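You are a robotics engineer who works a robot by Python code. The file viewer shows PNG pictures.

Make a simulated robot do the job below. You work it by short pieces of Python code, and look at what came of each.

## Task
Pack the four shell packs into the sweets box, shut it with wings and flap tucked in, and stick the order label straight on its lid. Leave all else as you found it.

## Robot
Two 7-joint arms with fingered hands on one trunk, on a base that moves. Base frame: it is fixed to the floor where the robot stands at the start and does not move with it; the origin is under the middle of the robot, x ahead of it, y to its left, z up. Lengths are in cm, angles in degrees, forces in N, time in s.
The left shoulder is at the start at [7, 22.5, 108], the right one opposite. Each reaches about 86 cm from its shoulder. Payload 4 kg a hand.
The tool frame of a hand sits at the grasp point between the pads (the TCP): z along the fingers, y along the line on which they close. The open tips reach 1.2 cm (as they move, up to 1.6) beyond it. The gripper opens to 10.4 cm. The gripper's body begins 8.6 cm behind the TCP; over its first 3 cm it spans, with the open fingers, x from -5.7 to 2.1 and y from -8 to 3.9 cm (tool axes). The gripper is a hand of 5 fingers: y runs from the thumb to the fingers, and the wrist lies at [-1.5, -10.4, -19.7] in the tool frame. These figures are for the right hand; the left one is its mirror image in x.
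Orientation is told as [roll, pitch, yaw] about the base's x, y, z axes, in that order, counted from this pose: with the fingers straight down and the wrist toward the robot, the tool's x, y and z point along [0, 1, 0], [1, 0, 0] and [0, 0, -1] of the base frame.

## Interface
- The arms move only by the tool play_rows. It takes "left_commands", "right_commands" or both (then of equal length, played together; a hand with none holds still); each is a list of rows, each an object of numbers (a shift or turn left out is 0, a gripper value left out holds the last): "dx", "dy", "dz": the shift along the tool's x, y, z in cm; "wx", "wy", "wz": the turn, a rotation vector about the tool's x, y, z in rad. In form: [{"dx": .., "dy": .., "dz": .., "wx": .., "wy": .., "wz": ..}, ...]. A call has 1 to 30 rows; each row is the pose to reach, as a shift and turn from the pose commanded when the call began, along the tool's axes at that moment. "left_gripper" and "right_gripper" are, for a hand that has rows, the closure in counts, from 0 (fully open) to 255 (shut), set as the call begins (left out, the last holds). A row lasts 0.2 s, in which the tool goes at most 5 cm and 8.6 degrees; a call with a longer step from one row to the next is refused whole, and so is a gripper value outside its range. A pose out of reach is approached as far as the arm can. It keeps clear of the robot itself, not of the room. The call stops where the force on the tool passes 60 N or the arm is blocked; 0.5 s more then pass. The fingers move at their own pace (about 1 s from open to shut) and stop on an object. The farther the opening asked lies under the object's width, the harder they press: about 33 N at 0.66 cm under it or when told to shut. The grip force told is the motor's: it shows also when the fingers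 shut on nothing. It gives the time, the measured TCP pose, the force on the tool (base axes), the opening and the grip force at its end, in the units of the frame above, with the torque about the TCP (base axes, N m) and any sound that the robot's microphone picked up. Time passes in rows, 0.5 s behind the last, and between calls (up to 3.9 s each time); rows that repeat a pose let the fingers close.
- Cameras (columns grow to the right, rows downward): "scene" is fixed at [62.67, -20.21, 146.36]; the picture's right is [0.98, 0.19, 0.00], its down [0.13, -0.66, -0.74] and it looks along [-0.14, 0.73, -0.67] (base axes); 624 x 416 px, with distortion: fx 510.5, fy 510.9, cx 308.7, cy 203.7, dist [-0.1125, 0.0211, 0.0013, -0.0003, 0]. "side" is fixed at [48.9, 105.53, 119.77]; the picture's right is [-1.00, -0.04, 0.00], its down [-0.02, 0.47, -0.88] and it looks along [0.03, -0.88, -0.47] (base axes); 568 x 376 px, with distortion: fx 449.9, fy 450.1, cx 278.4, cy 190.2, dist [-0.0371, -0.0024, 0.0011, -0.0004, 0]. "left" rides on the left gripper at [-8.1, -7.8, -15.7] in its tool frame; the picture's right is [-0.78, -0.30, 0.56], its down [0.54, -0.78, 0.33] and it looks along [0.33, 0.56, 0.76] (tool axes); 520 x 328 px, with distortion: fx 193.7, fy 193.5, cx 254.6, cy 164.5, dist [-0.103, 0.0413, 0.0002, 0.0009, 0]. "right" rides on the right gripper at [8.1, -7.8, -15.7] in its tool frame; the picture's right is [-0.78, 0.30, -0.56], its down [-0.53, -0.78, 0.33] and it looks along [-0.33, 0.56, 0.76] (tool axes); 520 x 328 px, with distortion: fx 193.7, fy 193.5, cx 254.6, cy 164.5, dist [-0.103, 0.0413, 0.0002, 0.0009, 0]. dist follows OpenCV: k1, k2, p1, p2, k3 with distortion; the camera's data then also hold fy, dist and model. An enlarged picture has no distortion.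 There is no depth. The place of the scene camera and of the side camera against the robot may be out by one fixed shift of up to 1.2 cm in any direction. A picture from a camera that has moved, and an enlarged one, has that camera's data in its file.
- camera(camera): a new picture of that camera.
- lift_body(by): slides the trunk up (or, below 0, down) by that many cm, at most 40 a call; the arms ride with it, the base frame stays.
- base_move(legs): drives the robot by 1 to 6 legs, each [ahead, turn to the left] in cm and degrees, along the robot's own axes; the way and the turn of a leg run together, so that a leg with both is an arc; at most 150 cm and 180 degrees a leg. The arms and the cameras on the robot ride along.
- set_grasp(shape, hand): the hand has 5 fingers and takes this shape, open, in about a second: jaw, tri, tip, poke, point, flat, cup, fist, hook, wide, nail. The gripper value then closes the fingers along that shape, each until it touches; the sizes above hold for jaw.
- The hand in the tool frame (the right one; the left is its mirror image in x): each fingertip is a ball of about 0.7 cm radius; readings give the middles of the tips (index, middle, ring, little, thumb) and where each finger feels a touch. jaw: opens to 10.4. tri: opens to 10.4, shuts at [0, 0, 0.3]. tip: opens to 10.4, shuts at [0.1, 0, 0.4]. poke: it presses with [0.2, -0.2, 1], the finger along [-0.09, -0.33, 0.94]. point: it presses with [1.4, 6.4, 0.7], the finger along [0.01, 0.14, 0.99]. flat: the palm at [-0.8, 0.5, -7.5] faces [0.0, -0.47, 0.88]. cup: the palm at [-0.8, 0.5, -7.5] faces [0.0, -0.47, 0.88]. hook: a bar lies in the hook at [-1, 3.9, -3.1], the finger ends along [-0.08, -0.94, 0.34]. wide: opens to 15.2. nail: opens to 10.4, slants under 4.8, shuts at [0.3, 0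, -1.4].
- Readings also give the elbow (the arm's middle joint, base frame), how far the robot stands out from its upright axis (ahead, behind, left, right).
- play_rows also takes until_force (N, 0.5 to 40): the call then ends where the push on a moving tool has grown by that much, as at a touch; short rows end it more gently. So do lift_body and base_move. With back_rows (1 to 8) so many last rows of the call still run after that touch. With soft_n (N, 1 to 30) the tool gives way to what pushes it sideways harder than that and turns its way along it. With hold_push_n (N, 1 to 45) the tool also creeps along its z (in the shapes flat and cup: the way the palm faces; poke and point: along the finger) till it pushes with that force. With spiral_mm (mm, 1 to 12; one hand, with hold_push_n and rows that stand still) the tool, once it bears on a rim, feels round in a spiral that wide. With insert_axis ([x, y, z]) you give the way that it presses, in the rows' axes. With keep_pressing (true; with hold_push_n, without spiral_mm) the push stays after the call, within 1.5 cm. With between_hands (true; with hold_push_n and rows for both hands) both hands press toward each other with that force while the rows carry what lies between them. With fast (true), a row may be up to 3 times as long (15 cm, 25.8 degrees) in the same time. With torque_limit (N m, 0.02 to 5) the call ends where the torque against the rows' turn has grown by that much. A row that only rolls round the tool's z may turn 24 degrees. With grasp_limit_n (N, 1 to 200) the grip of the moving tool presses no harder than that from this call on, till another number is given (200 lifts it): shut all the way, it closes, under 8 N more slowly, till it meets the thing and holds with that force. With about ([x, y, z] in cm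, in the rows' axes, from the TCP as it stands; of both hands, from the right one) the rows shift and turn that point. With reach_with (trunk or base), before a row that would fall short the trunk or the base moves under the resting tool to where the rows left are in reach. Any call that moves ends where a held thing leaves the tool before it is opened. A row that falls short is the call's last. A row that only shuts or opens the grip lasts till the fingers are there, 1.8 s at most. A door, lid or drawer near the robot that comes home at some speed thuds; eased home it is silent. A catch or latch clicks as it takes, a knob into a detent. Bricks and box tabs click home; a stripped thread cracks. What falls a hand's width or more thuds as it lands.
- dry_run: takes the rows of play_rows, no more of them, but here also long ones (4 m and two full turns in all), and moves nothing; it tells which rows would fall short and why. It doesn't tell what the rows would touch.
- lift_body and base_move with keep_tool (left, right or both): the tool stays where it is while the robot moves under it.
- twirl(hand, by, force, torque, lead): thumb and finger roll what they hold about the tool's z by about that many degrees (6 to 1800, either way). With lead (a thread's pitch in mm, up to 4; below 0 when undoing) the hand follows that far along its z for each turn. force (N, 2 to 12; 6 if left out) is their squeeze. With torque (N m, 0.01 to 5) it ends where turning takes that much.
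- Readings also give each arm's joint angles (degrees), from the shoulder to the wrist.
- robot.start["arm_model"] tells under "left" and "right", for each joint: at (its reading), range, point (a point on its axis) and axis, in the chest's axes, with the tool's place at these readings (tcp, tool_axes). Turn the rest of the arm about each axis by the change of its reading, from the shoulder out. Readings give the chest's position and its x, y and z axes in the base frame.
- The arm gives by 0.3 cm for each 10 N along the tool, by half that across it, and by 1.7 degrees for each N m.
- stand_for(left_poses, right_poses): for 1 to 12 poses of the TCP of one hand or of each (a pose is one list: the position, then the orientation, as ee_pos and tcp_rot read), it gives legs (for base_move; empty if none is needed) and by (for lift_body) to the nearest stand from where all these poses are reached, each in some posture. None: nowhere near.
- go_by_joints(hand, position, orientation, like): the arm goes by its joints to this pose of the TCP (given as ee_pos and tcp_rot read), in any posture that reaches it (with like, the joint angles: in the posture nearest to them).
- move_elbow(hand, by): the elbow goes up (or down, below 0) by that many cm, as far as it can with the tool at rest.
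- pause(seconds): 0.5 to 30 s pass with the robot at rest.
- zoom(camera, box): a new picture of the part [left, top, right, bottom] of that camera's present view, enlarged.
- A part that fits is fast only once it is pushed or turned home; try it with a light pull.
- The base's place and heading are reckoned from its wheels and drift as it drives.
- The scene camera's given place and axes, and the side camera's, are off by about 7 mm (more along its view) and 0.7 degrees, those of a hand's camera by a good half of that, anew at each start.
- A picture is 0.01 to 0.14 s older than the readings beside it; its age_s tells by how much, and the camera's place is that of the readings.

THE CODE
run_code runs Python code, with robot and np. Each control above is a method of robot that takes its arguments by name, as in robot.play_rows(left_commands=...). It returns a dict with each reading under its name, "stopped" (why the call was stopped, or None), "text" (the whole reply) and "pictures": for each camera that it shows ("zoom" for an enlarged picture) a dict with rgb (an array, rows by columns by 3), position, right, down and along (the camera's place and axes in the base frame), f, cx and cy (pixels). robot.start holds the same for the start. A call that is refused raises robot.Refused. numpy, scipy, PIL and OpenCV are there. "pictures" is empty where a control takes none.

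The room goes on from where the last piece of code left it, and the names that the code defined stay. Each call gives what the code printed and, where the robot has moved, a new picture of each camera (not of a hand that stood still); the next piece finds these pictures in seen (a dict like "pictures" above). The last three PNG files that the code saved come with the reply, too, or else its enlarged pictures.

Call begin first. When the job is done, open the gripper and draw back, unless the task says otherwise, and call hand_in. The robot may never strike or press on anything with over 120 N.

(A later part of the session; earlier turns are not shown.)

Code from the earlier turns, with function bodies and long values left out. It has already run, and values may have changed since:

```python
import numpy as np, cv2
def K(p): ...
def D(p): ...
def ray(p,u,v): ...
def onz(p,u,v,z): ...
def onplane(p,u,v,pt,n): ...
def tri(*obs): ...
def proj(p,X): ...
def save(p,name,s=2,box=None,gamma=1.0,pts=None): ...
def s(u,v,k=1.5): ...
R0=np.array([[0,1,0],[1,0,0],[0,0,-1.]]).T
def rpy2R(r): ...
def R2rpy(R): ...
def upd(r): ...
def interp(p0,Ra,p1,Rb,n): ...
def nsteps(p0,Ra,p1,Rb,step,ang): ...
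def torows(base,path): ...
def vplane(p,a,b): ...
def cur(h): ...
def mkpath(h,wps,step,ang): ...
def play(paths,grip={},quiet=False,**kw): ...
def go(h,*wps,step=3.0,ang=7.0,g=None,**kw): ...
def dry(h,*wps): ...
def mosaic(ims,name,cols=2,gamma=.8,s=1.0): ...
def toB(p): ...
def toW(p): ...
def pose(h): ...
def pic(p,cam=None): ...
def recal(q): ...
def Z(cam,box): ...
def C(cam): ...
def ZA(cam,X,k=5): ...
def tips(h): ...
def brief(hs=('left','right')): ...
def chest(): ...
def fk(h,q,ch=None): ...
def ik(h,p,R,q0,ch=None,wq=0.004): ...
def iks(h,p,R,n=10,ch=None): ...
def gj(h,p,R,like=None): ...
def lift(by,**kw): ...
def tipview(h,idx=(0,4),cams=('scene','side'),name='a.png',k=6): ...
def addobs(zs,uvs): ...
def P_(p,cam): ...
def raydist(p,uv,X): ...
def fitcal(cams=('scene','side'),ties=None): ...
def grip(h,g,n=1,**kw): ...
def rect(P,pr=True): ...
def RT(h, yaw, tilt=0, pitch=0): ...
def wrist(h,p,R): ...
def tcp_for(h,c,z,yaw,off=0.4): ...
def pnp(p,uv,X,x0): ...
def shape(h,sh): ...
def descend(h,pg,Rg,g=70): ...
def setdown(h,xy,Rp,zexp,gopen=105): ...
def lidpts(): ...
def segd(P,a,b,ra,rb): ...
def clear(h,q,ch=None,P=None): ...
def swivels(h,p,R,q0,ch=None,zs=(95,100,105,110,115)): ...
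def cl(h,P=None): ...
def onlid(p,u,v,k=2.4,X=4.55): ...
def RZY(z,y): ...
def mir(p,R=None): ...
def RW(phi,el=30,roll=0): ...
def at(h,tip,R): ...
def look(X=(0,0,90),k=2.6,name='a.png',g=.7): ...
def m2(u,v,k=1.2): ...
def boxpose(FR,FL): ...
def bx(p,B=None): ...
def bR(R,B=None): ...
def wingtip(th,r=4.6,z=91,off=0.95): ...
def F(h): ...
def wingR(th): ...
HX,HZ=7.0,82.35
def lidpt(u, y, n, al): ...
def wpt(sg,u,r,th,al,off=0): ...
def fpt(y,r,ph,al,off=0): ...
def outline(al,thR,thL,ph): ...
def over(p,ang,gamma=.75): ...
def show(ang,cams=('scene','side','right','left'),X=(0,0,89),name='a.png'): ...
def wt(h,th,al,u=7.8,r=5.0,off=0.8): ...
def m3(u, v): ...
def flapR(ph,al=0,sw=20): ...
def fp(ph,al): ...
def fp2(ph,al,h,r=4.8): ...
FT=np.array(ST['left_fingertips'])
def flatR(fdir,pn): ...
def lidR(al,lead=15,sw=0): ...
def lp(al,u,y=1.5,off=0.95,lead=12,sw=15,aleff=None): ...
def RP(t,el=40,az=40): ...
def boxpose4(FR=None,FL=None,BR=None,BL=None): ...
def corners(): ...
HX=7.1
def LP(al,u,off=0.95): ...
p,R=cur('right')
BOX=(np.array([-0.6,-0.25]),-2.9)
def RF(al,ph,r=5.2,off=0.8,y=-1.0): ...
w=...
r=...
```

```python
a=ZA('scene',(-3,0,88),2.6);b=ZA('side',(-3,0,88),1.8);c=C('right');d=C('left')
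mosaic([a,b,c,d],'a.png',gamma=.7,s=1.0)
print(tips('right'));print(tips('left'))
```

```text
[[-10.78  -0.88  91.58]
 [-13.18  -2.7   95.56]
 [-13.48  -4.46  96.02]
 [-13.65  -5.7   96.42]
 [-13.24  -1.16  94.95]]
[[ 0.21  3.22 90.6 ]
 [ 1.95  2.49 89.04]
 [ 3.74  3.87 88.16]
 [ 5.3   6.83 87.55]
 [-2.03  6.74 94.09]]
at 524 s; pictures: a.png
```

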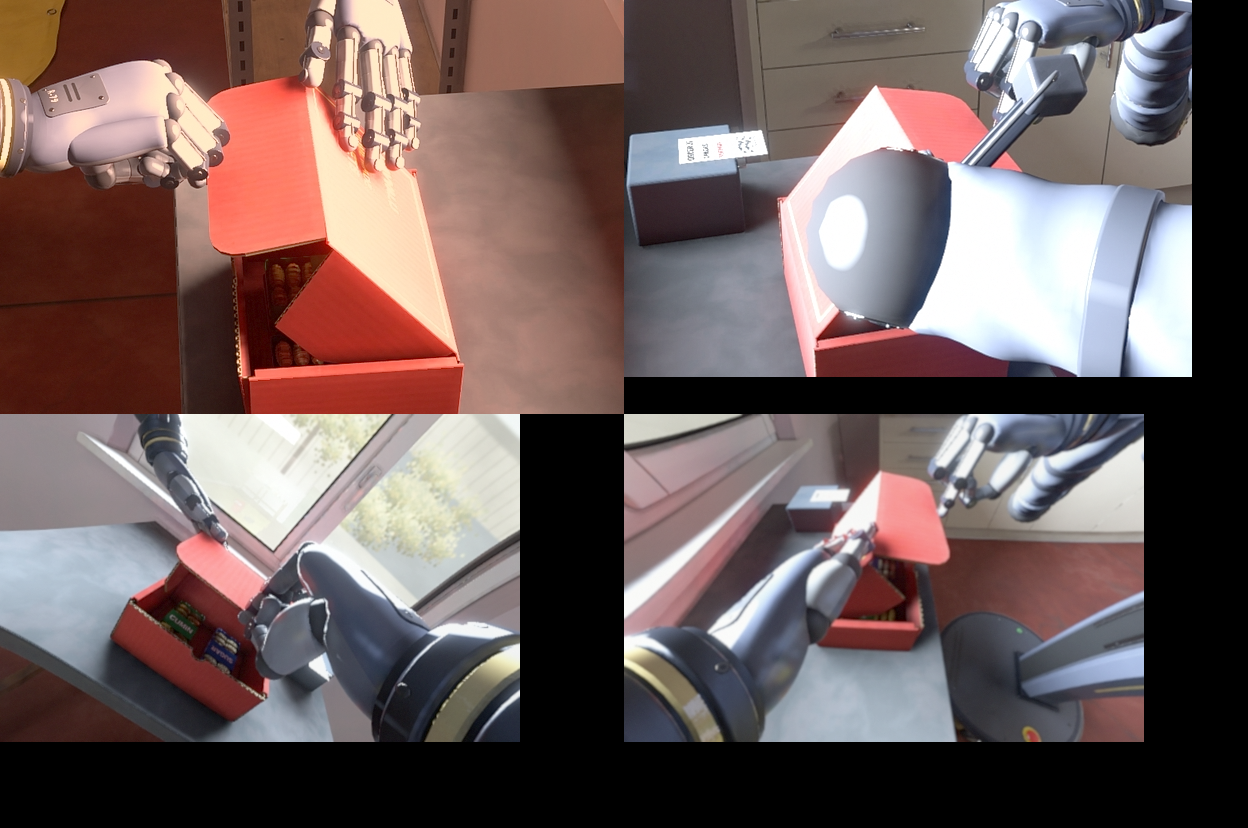

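```python
p,R=cur('right')
print(p, R2rpy(R))
w1=(p+[-0.7,0,0.3],R); w2=(p+[-0.7,0,2.8],R)
print(dry('right',w1,w2))
def RF(al,ph,r=5.2,off=0.8,y=-1.0,az=15,el=None):
    t=al+ph
    if el is None: el=float(np.clip(60-(t-102)*0.48,28,62))
    return at('right',bx(fpt(y,r,ph,al,off)),RP(0,el,az))
BOX=(np.array([-0.55,-0.25]),-1.5)
for az in (15,25,35):
    print(az,dry('right',w1,w2,RF(45,57,off=3.5,az=az),RF(45,57,off=1.2,az=az),RF(45,80,az=az),RF(45,106,az=az),RF(55,106,az=az),RF(62,106,az=az)))
for al,ph in ((45,57),(45,80),(45,106),(55,106),(62,106)):
    print(al,ph,bx(fpt(-1,5.2,ph,al,0.8)).round(1),bx(fpt(-1,7.4,ph,al,0)).round(1))
```

```text
[-10.57  -1.12  91.83] [  0.3 -33.5  13.6]
every row is in reach
right fingertips at the last pose, as now bent (base frame): [[39.9, 46.4, 94.2], [38.0, 43.9, 98.2], [38.2, 42.1, 98.7], [38.4, 40.9, 99.1], [37.6, 45.4, 97.8]]
15 every row is in reach
right fingertips at the last pose, as now bent (base frame): [[43.7, 47.3, 83.8], [40.4, 44.0, 86.0], [40.5, 42.2, 86.1], [40.6, 40.9, 86.2], [40.2, 45.6, 85.8]]
25 every row is in reach
right fingertips at the last pose, as now bent (base frame): [[43.7, 47.3, 83.8], [41.1, 43.5, 86.0], [41.4, 41.8, 86.1], [41.7, 40.4, 86.2], [40.5, 45.1, 85.8]]
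35 every row is in reach
right fingertips at the last pose, as now bent (base frame): [[43.6, 47.3, 83.8], [41.7, 43.1, 86.0], [42.4, 41.5, 86.1], [42.9, 40.2, 86.2], [40.9, 44.6, 85.8]]
45 57 [-8.5 -1.  91.8] [-10.5  -1.   90.6]
45 80 [-8.  -1.1 89.8] [-9.3 -1.  87.9]
45 106 [-6.5 -1.1 87.9] [-6.8 -1.1 85.6]
55 106 [-7.2 -1.1 85.6] [-7.2 -1.1 83.3]
62 106 [-7.5 -1.1 83.9] [-7.2 -1.1 81.6]
at 524 s; pictures: scene, side
```

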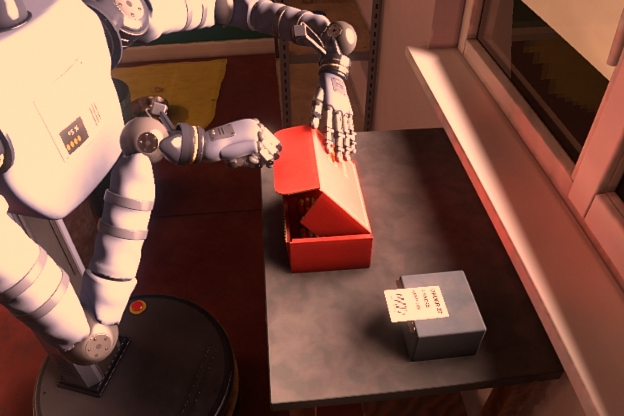

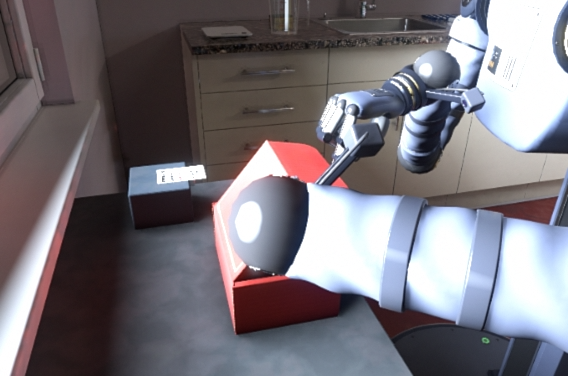

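```python
r=go('right',w1,w2,step=1.0)
print(tips('right'))
a,b=corners()
ps=show((43,90,90,57),cams=('scene','side','right','left'),X=(-3,0,86),name='b.png')
```

```text
R p [-11.16  -1.14  94.52] rpy [  0.2 -33.1  13.3] F [-0.   0.5 -0.2] w 0.0 g 0.1 q [ 22  -2 -63 135 -19 -87  30] {}
  | right joints allow a turn about the tool's z of: [10.0, -280.0]
[[-10.48  -0.8   94.47]
 [-13.76  -2.69  98.27]
 [-14.06  -4.45  98.74]
 [-14.24  -5.69  99.14]
 [-13.76  -1.13  97.85]]
at 526 s; pictures: scene, right, side, a.png, b.png
```

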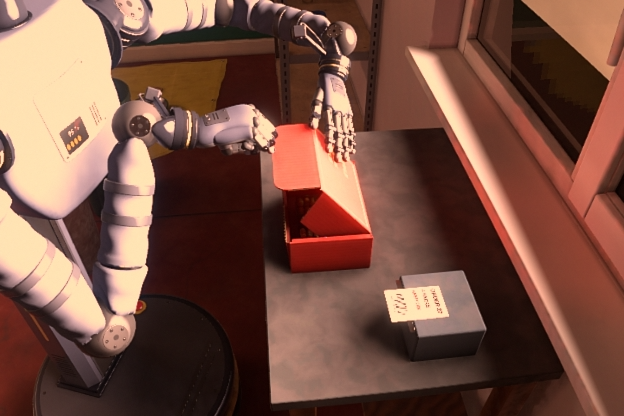

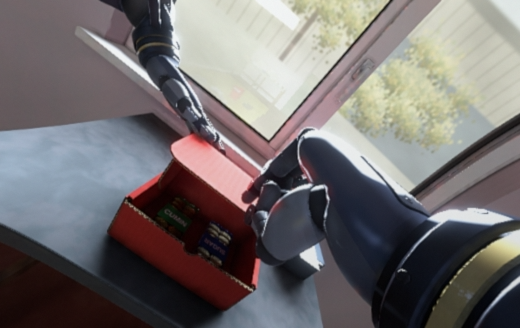

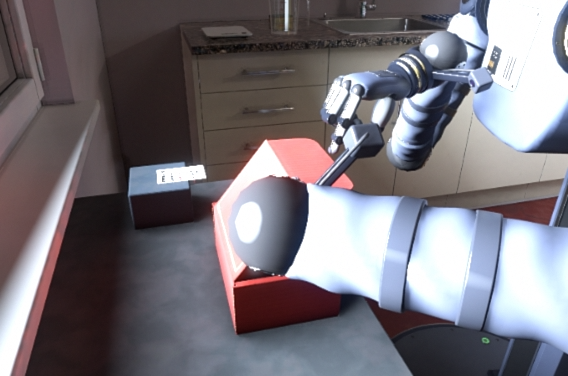

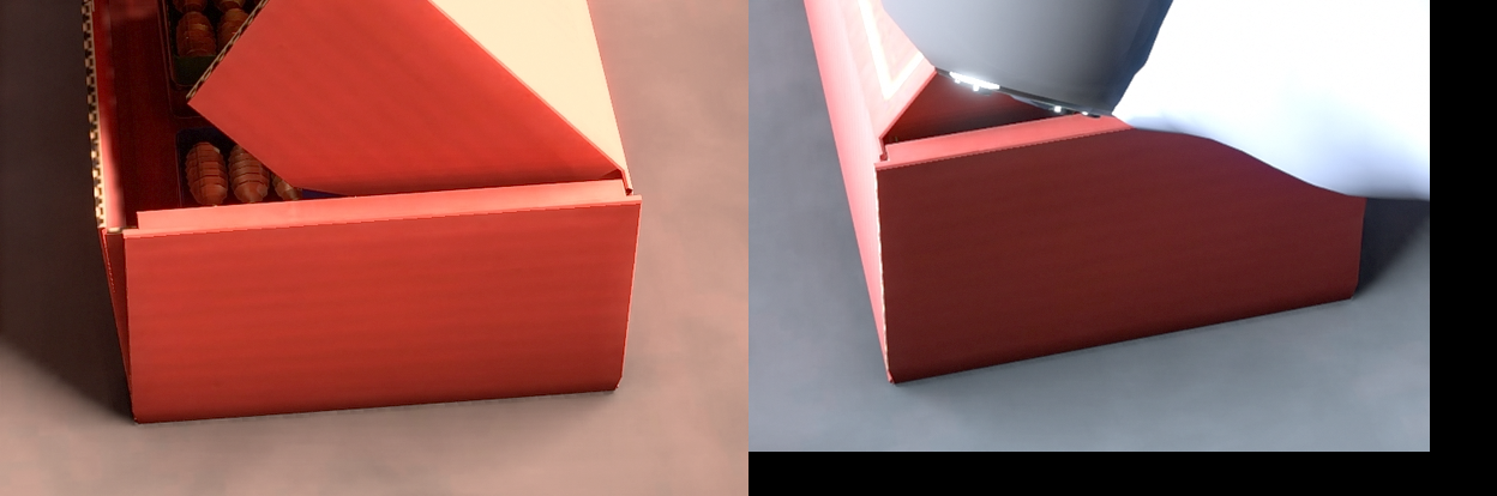

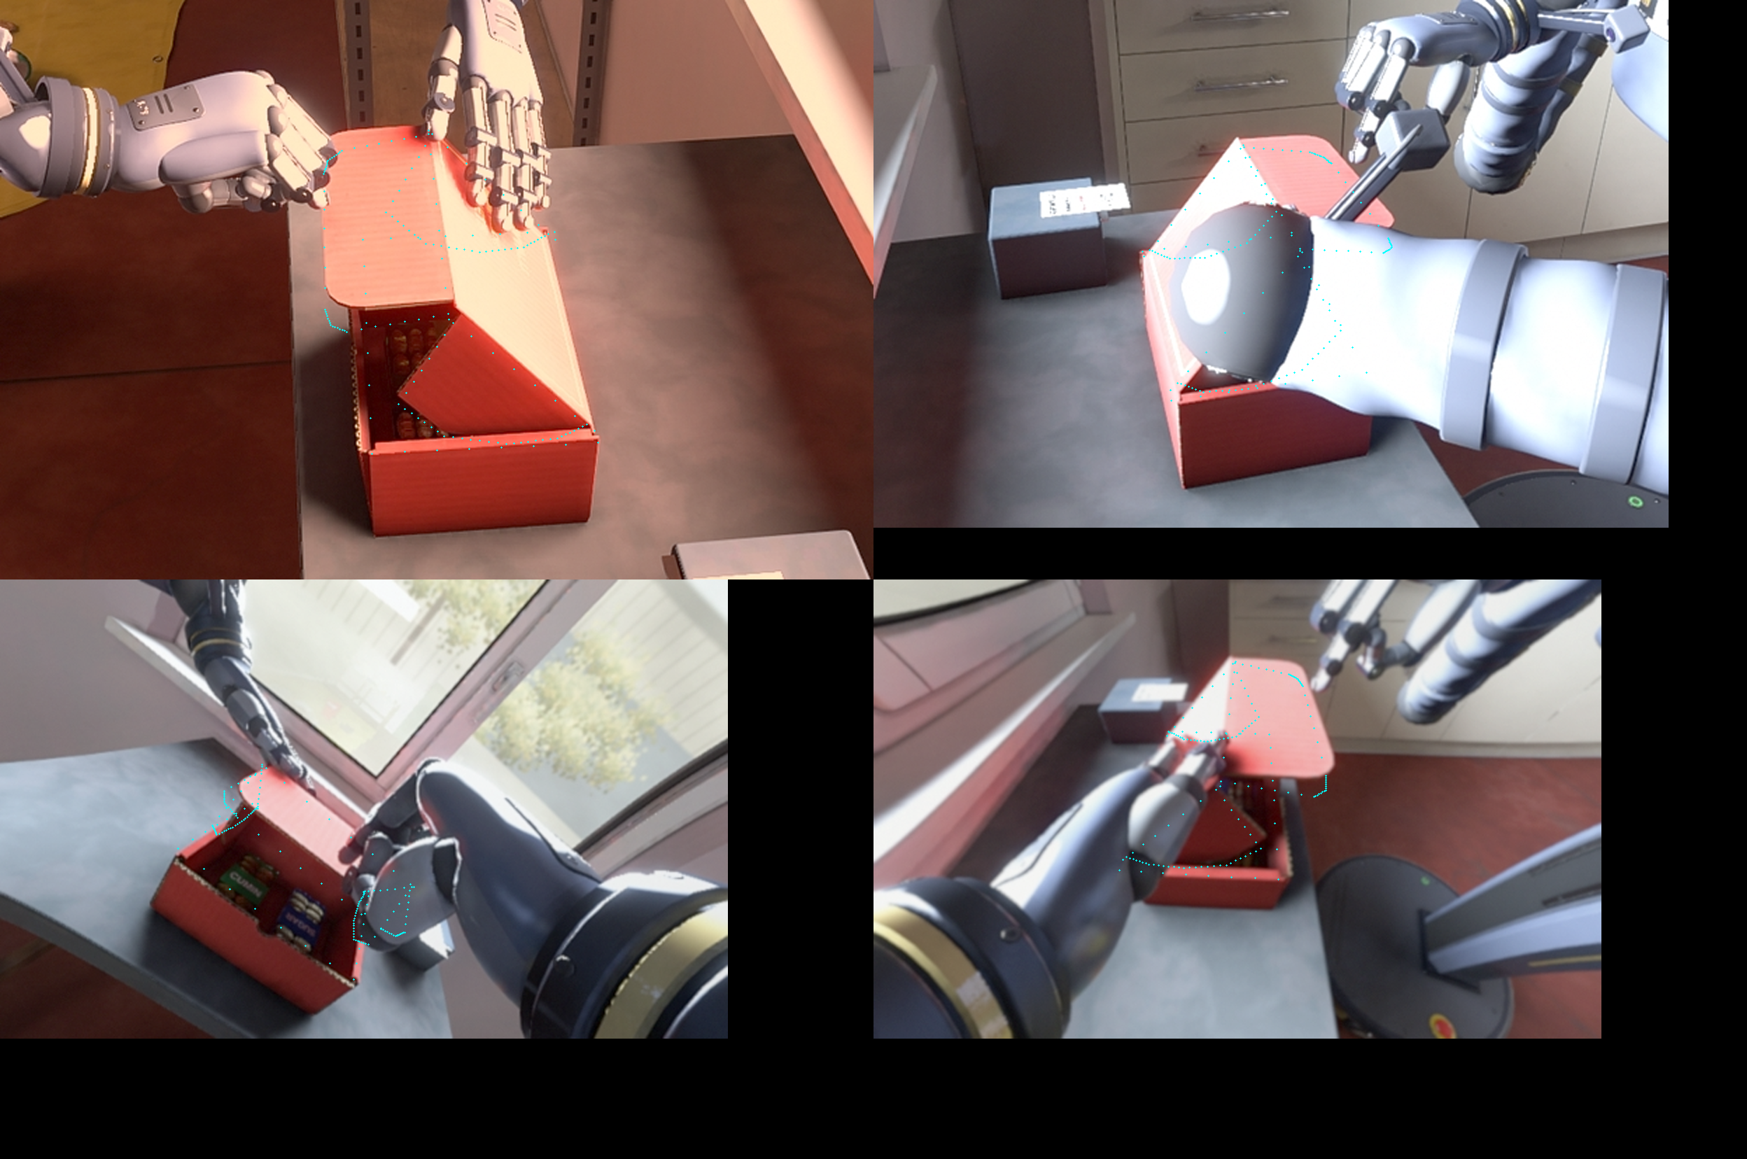

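```python
FR=onz(a,m2(134,421),74.0) if False else None
print(a['rgb'].shape,b['rgb'].shape)
```

```text
(414, 624, 3) (377, 568, 3)
at 526 s; pictures: none, as the robot has not moved
```

```python
FR=onz(a,*m2(134,421),74.0);BR=onz(a,*m2(619,389),74.0);BL=onz(b,*m2(891,382),74.0);FL=onz(b,*m2(1352,297),74.0)
print(FR,BR,BL,FL)
BOX=boxpose4(FR=FR,FL=FL,BR=BR,BL=BL)
ps=show((41,90,90,48),cams=('scene','side','right','left'),X=(-3,0,86),name='b.png')
```

```text
[ -8.08 -10.72  74.  ] [  6.48 -10.79  74.  ] [ 6.39 10.61 74.  ] [-8.06 10.64 74.  ]
box [-0.82 -0.07] -0.0 res [[-0.11, 0.17], [-0.1, -0.13], [0.14, 0.1], [0.06, -0.15]]
at 526 s; pictures: b.png
```

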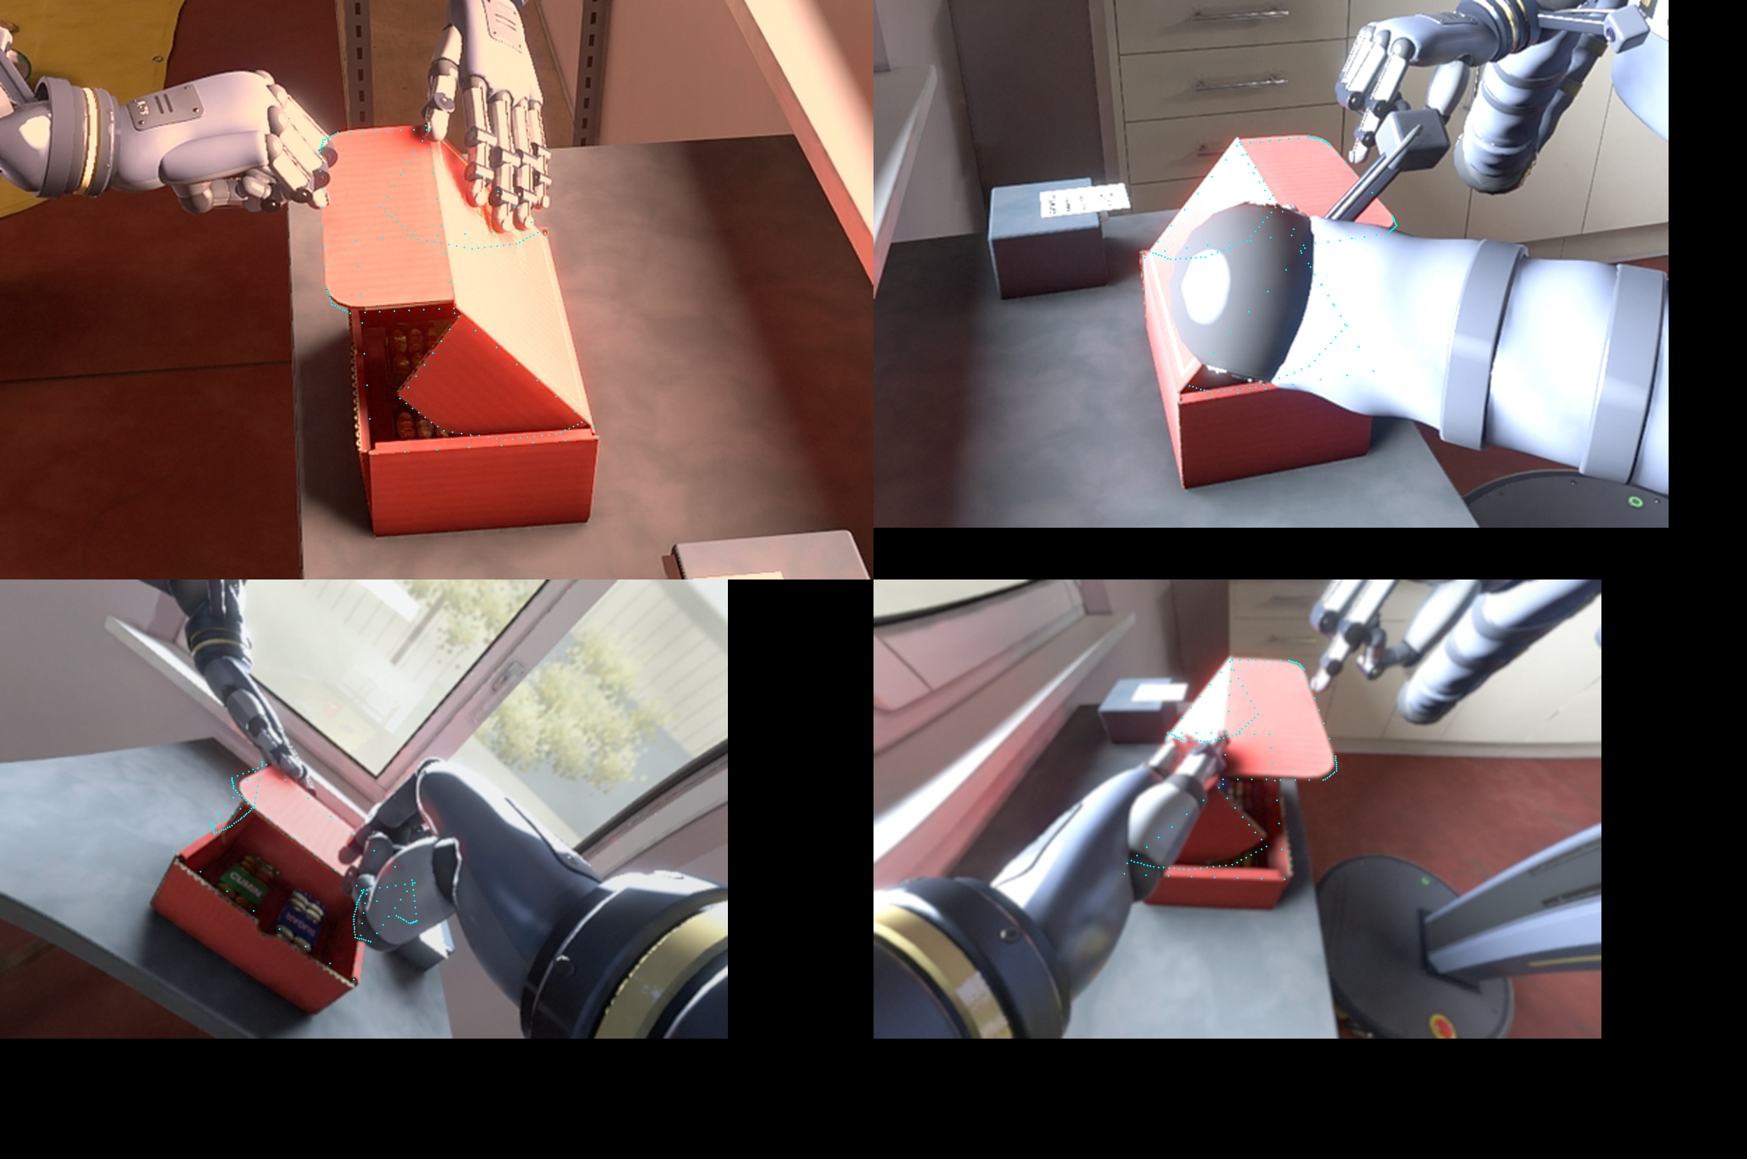

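```python
wps=[RF(41,48,r=5.6,off=2.2,az=20),RF(41,48,r=5.6,off=1.0,az=20),RF(42,60,r=5.6,az=20),RF(43,72,r=5.6,az=20)]
t=dry('right',*wps);print(t)
if t.startswith('every row'):
    r=go('right',*wps,step=0.8,ang=4,until_force=9)
    brief(['left'])
    print(tips('right')[0], bx(fpt(-1,5.6,72,43,0.8)))
    ps=show((43,90,90,72),cams=('scene','side','right','left'),X=(-3,0,86),name='b.png')
```

```text
every row is in reach
right fingertips at the last pose, as now bent (base frame): [[42.6, 46.8, 90.7], [40.2, 43.8, 94.3], [40.6, 42.1, 94.7], [40.9, 40.8, 95.1], [39.7, 45.3, 93.8]]
R p [-9.1  -1.35 90.74] rpy [ -0.2 -35.6  19.6] F [-0.  -0.5  1.2] w 0.0 g 0.1 q [ 22   7 -61 131 -13 -71  32] {'right_touch': [[-0.38, 0.53, 1.03], None, None, None, None]}
  | right joints allow a turn about the tool's z of: [30.0, -270.0]
L p [-3.59 11.87 87.28] rpy [-36.7  -4.  -71.3] F [-0.1  0.1  0.3] w 9.58 g 0.1 q [ 36  71 -42 100 126 -71 -30] {}
  | right joints allow a turn about the tool's z of: [30.0, -270.0]
[-8.73 -1.01 90.52] [-8.54 -1.07 90.8 ]
at 529 s; pictures: scene, right, left, side, b.png
```

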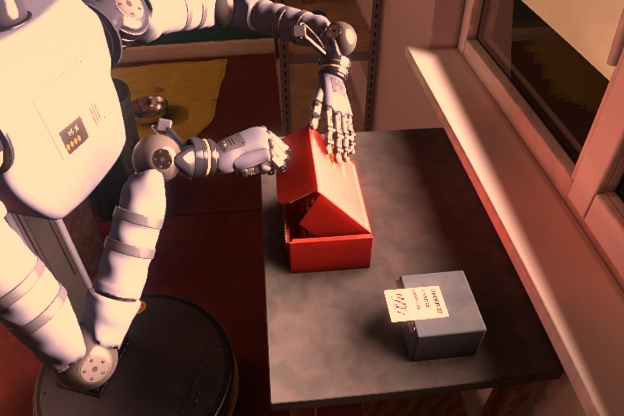

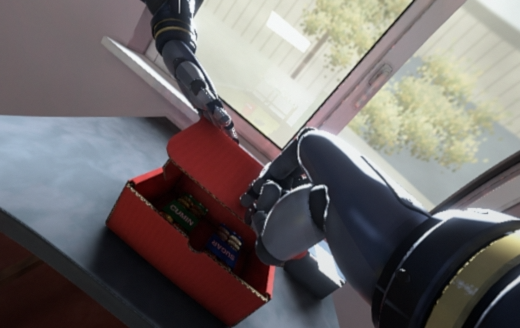

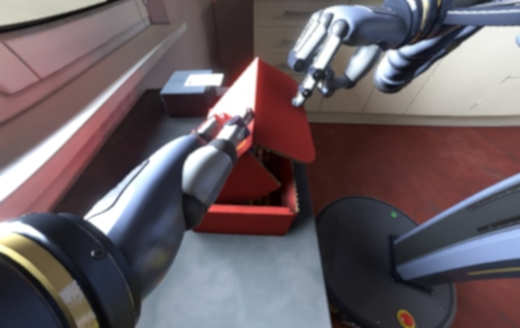

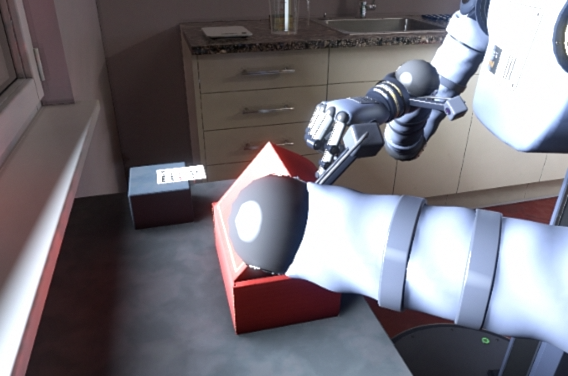

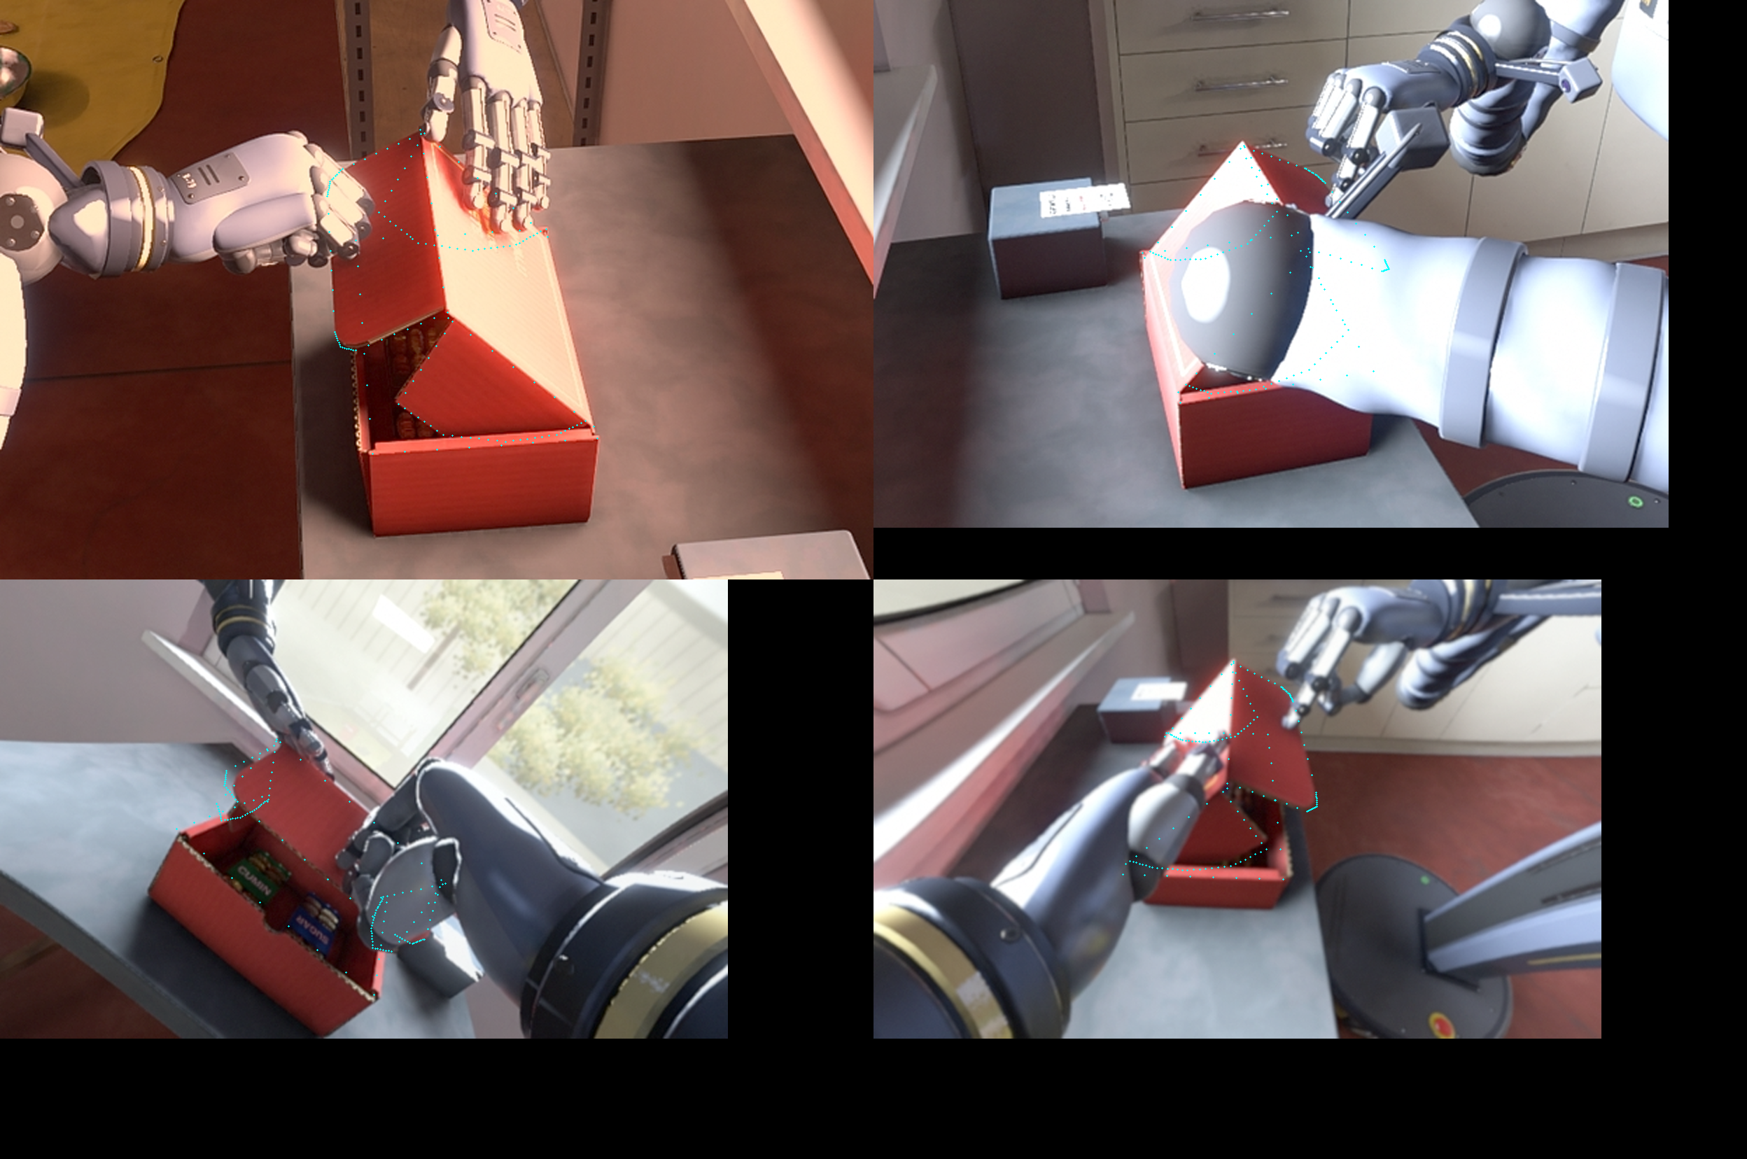

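```python
wps=[RF(43,82,r=5.6,az=20),RF(43,92,r=5.5,az=20),RF(43,103,r=5.4,az=20)]
t=dry('right',*wps);print(t)
if t.startswith('every row'):
    r=go('right',*wps,step=0.6,ang=4,until_force=9)
    brief(['left'])
    print(tips('right')[0], bx(fpt(-1,5.4,103,43,0.8)))
    ps=show((43,90,90,103),cams=('scene','side','right','left'),X=(-3,0,86),name='b.png')
```

```text
every row is in reach
right fingertips at the last pose, as now bent (base frame): [[44.2, 47.4, 88.3], [41.4, 43.9, 91.0], [41.7, 42.1, 91.3], [41.9, 40.8, 91.5], [40.9, 45.4, 90.7]]
R p [-7.15 -1.61 88.36] rpy [  0.6 -50.8  19.5] F [-1.7 -0.8  1.8] w 0.0 g 0.0 q [ 12  13 -60 124 -31 -42  43] {'right_touch': [[-0.28, 0.37, 1.0], None, None, None, None]}
  | right joints allow a turn about the tool's z of: [30.0, -140.0]
L p [-3.57 11.87 87.3 ] rpy [-36.7  -4.1 -71.1] F [0.3 0.5 0.4] w 9.58 g 0.0 q [ 36  71 -42 100 126 -71 -30] {'left_touch': [None, [1.02, 10.44, -1.28], None, None, None]}
  | right joints allow a turn about the tool's z of: [30.0, -140.0]
[-6.96 -1.36 88.28] [-6.81 -1.07 88.41]
at 530 s; pictures: scene, right, side, b.png
```

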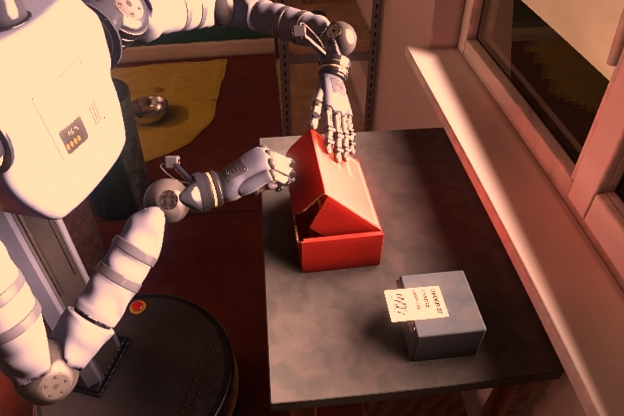

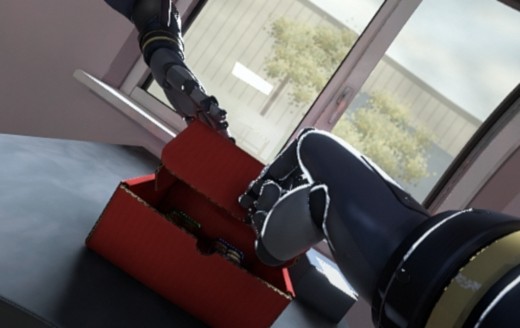

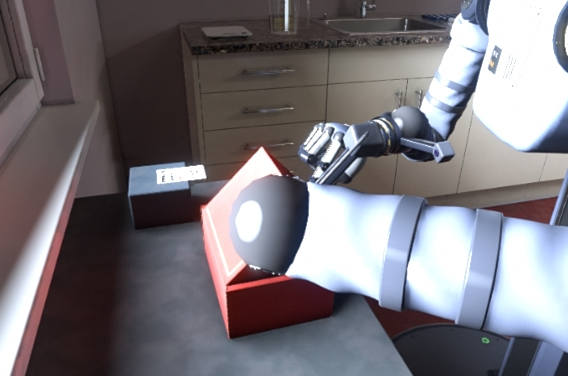

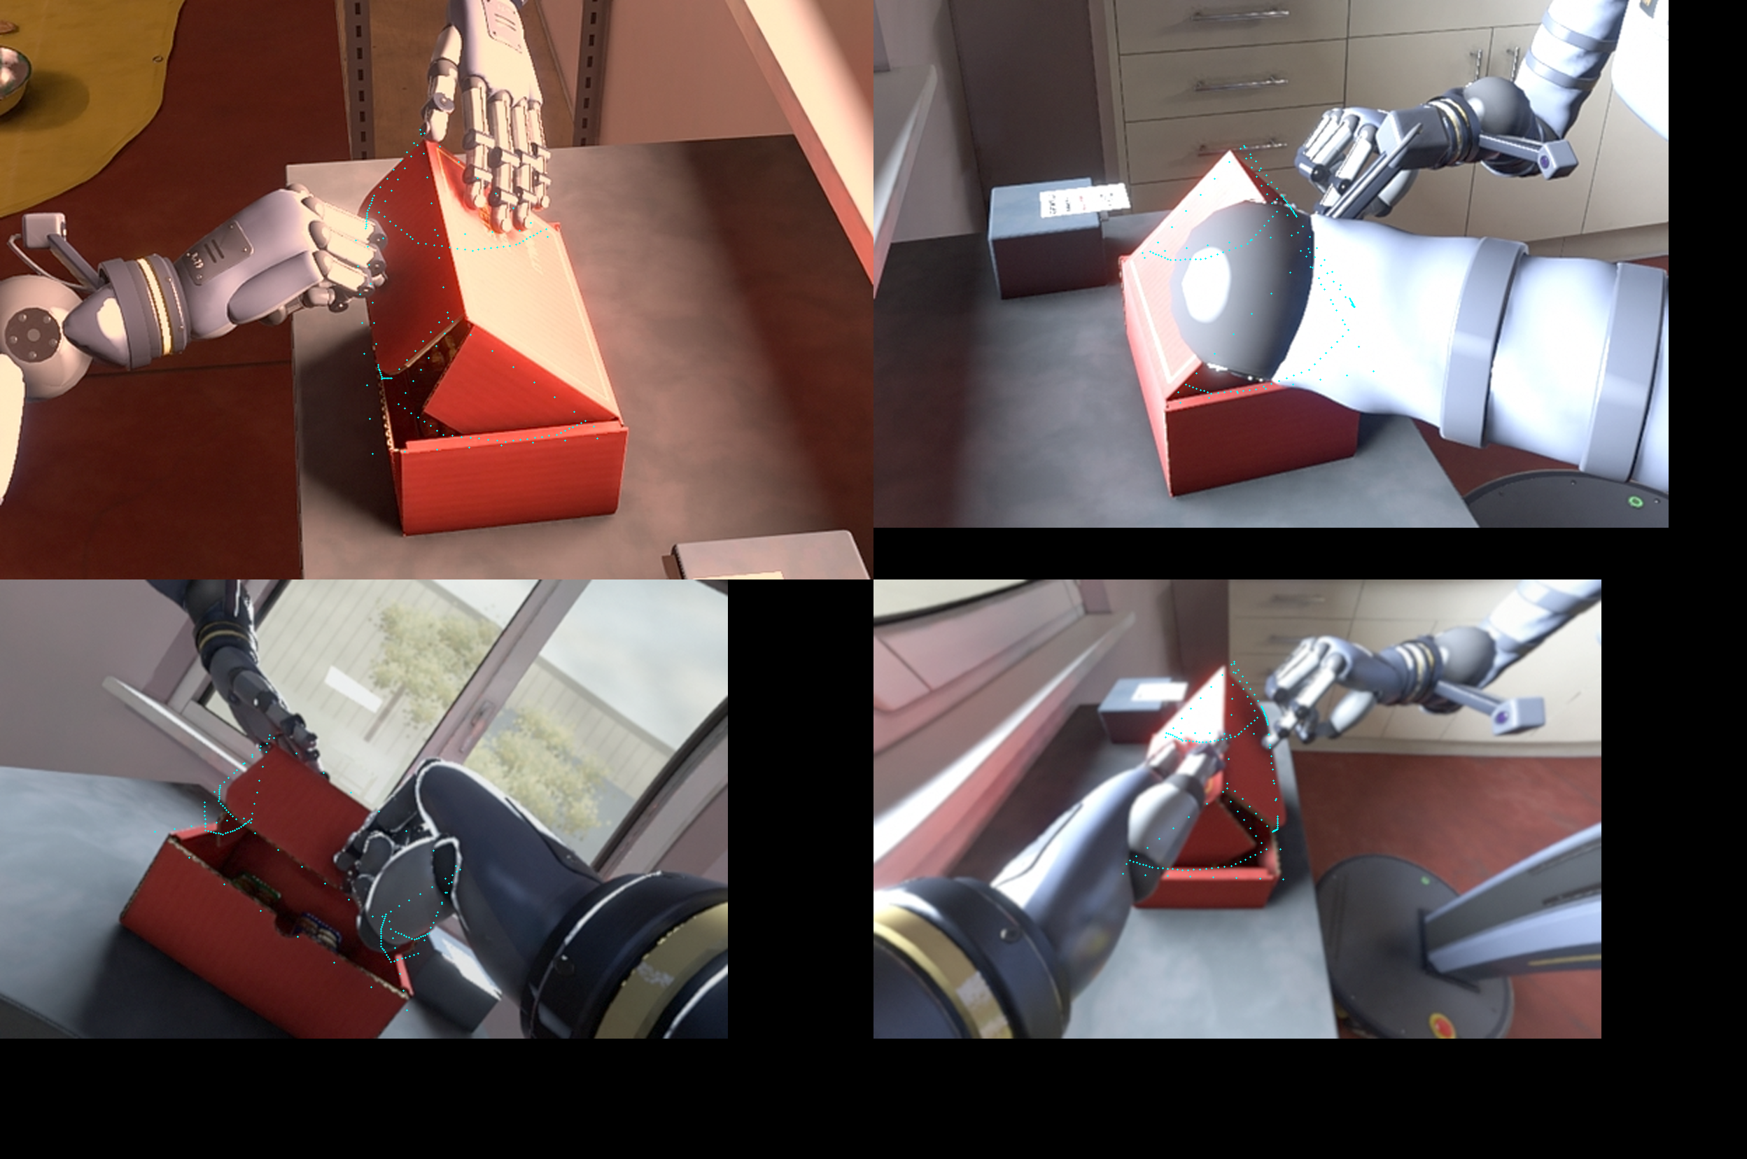

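```python
a=Z('scene',[280,205,400,285]);b=Z('side',[195,255,345,345]);mosaic([a,b],'a.png',gamma=.7,s=1.2)
```

```text
at 530 s; pictures: a.png
```

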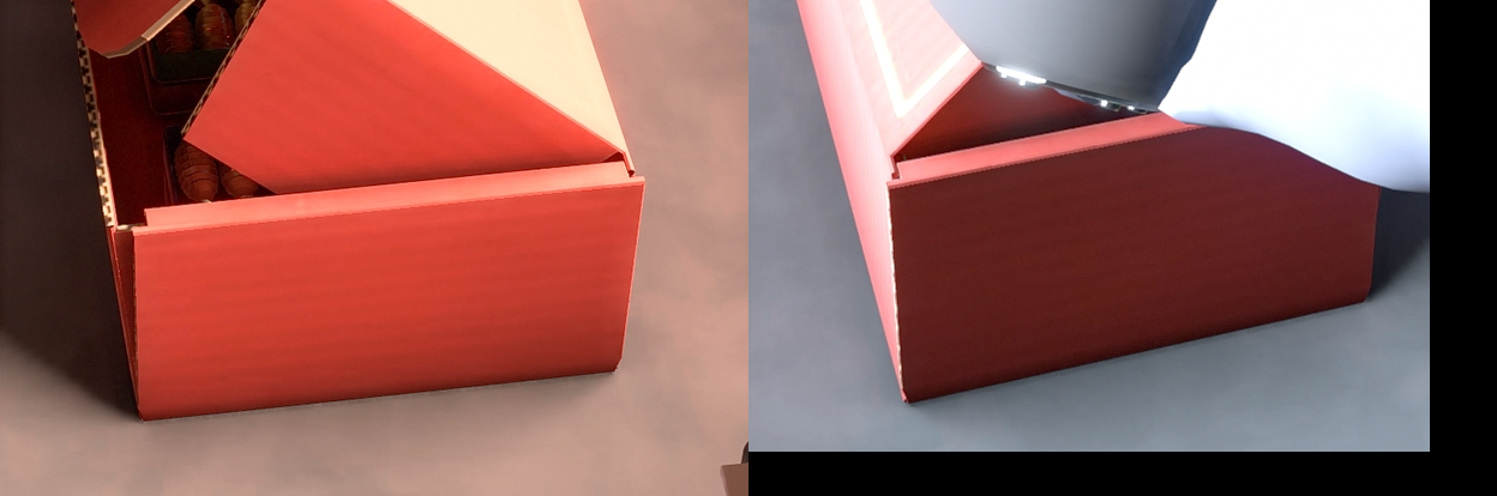

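```python
FR=onz(a,*m2(140,420),74.0);BR=onz(a,*m2(617,372),74.0);BL=onz(b,*m2(905,403),74.0);FL=onz(b,*m2(1366,301),74.0)
BOX=boxpose4(FR=FR,FL=FL,BR=BR,BL=BL)
def inbox(P,B=None):
    c,yaw=B or BOX;return (rpy2R([0,0,yaw])@R0.T).T@(np.array(P,float)-[c[0],c[1],0])
print('Rtip',inbox(tips('right')[0]),'L',np.array([inbox(t) for t in tips('left')]).round(1))
for t in tips('left')[:4]:
    q=inbox(t);d=q[[0,2]]-[HX,HZ];u=np.hypot(*d);print('u',u.round(1),'al',(np.degrees(np.arctan2(-d[0],d[1])+np.arcsin(0.85/u))).round(1))
ps=show((50,90,90,84),cams=('scene','side','right','left'),X=(-3,0,86),name='b.png')
```

```text
box [0.67 0.14] 2.5 res [[-0.08, 0.11], [-0.11, -0.08], [0.1, 0.05], [0.08, -0.08]]
Rtip [-7.7  -1.16 88.28] L [[-0.5  3.1 90.6]
 [ 1.1  2.4 88.9]
 [ 3.   3.7 88. ]
 [ 4.7  6.5 87.4]
 [-2.6  6.8 94. ]]
u 11.2 al 47.0
u 8.9 al 47.8
u 7.0 al 42.9
u 5.6 al 34.1
at 530 s; pictures: b.png
```

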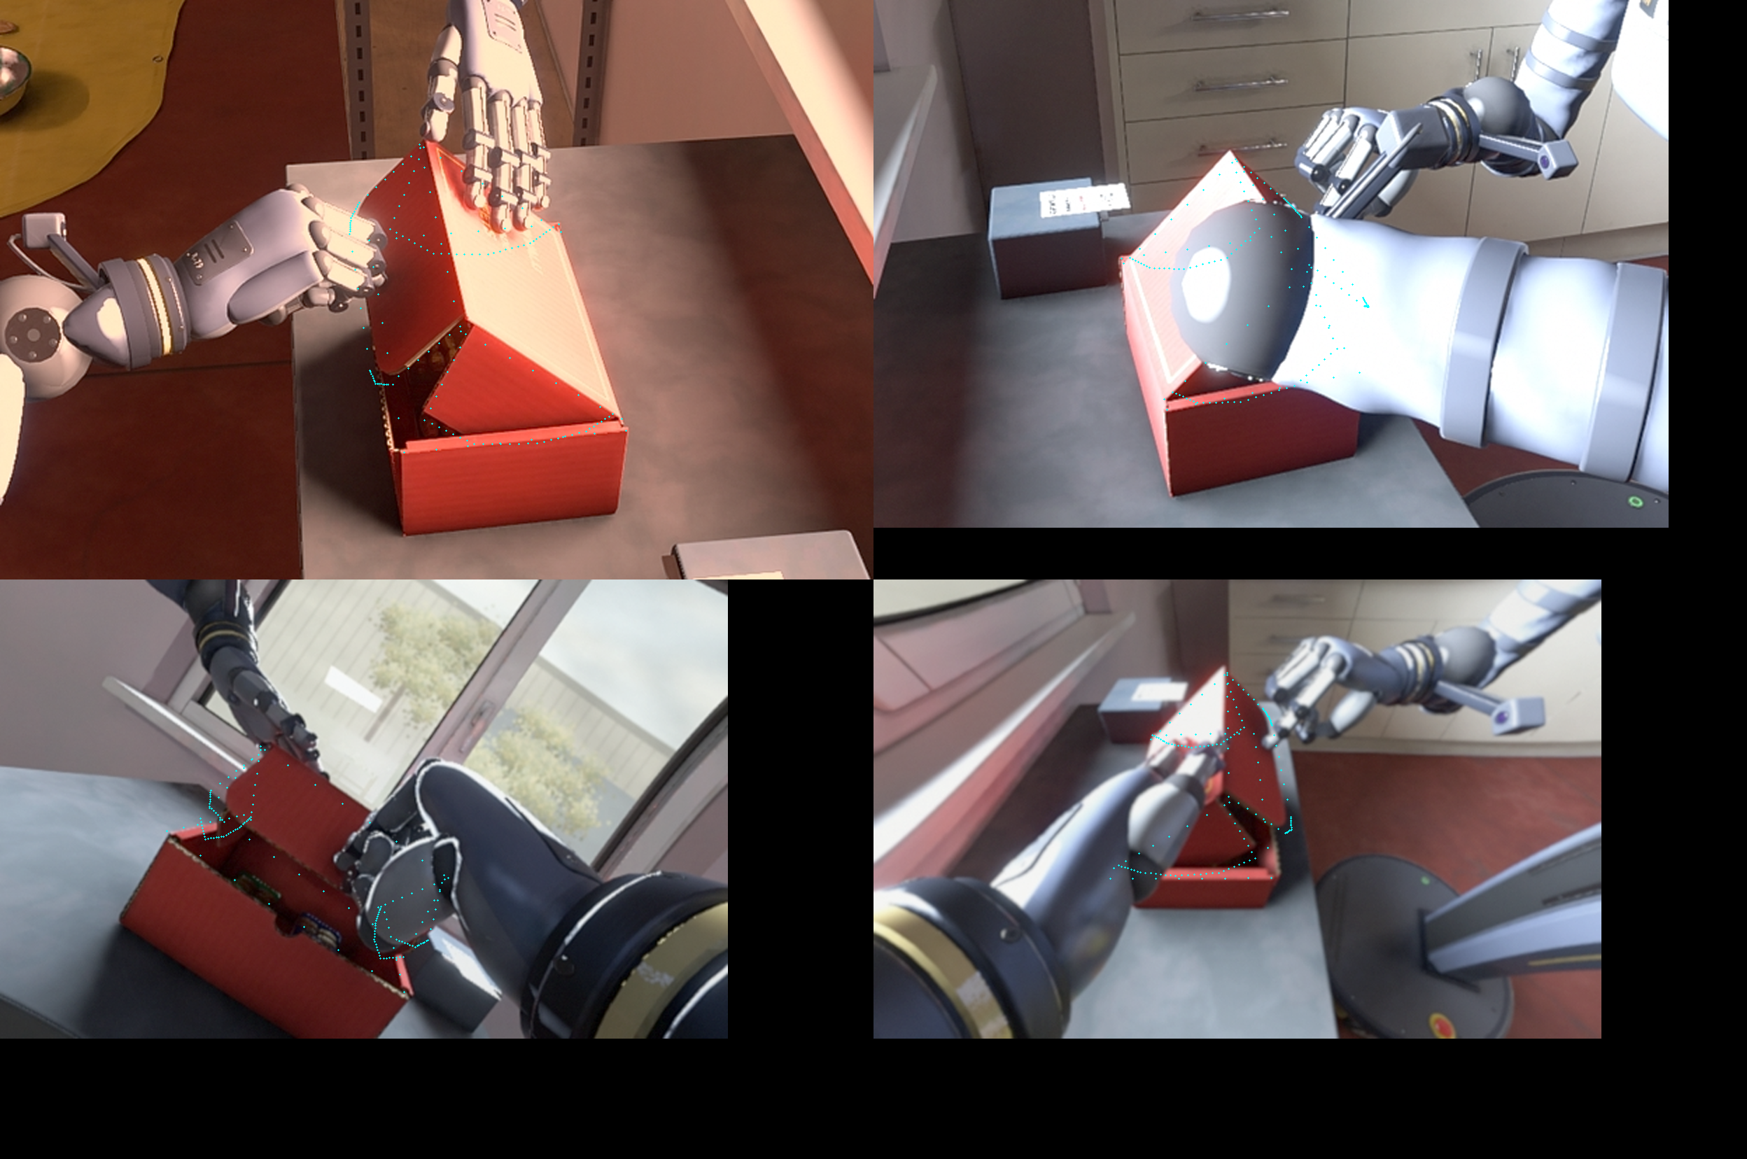

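```python
for al,u in ((48,8.9),(48,5.5),(54,5.5),(58,5.5),(62,5.5),(70,6),(80,8),(90,10)):
    p,R=LP(al,u,off=0.85);print(al,u,p.round(1),R2rpy(R).round(0),lp.info)
print(cur('left')[0],R2rpy(cur('left')[1]))
print(dry('left',LP(48,8.9,off=1.3),LP(48,5.5,off=1.3),LP(48,5.5,off=0.8),LP(58,5.5,off=0.8),LP(62,5.5,off=0.8),LP(75,7,off=0.8),LP(90,10,off=0.8)))
print(dry('right',RF(48,92,r=5.3,az=20),RF(50,104,r=5.2,az=20),RF(56,106,r=5.2,az=20),RF(62,104,r=5.2,az=20)))
print(FT)
```

```text
48 8.9 [-4.1 11.8 87.8] [-36.  -4. -66.] (2, array([11.4,  8.9,  7.2,  5.5, 16.2]), array([1.2, 1.3, 0.8, 1.5, 1.9]))
48 5.5 [-1.6 12.  85.5] [-36.  -4. -66.] (2, array([ 8. ,  5.5,  3.8,  2.1, 12.8]), array([1.2, 1.3, 0.8, 1.5, 1.9]))
54 5.5 [-1.9 11.9 84.9] [-33.  -5. -66.] (2, array([ 8. ,  5.5,  3.8,  2.1, 12.8]), array([1.4, 1.4, 0.8, 1.4, 2.3]))
58 5.5 [-2.1 11.9 84.4] [-31.  -6. -66.] (2, array([ 8. ,  5.5,  3.9,  2.1, 12.8]), array([1.5, 1.4, 0.9, 1.4, 2.6]))
62 5.5 [-2.3 11.9 83.8] [-27.  -7. -67.] (2, array([ 8. ,  5.5,  3.9,  2.1, 12.8]), array([1.5, 1.4, 0.9, 1.4, 2.6]))
70 6 [-2.8 11.9 82.6] [-20. -10. -68.] (2, array([ 8.5,  6. ,  4.4,  2.6, 13.3]), array([1.5, 1.4, 0.9, 1.4, 2.6]))
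80 8 [-4.7 11.8 81.2] [-10. -13. -70.] (2, array([10.5,  8. ,  6.4,  4.6, 15.3]), array([1.5, 1.4, 0.8, 1.4, 2.6]))
90 10 [-6.3 11.7 79.1] [  0. -16. -72.] (2, array([12.5, 10. ,  8.4,  6.6, 17.3]), array([1.5, 1.4, 0.8, 1.4, 2.6]))
[-3.65 11.85 87.11] [-36.65  -3.73 -71.83]
every row is in reach
left fingertips at the last pose, as now bent (base frame): [[45.1, 52.3, 84.3], [47.6, 52.6, 84.1], [48.9, 54.6, 84.3], [49.2, 57.9, 84.8], [40.2, 54.1, 85.4]]
every row is in reach
right fingertips at the last pose, as now bent (base frame): [[44.7, 47.5, 83.8], [41.8, 43.7, 85.8], [42.2, 41.9, 86.0], [42.5, 40.6, 86.1], [41.3, 45.2, 85.6]]
[[-1.16  9.46 -2.21]
 [ 1.14 10.44 -1.82]
 [ 3.22  8.93 -1.64]
 [ 5.62  6.83 -2.81]
 [-4.81  5.17 -4.51]]
at 530 s; pictures: scene, side
```

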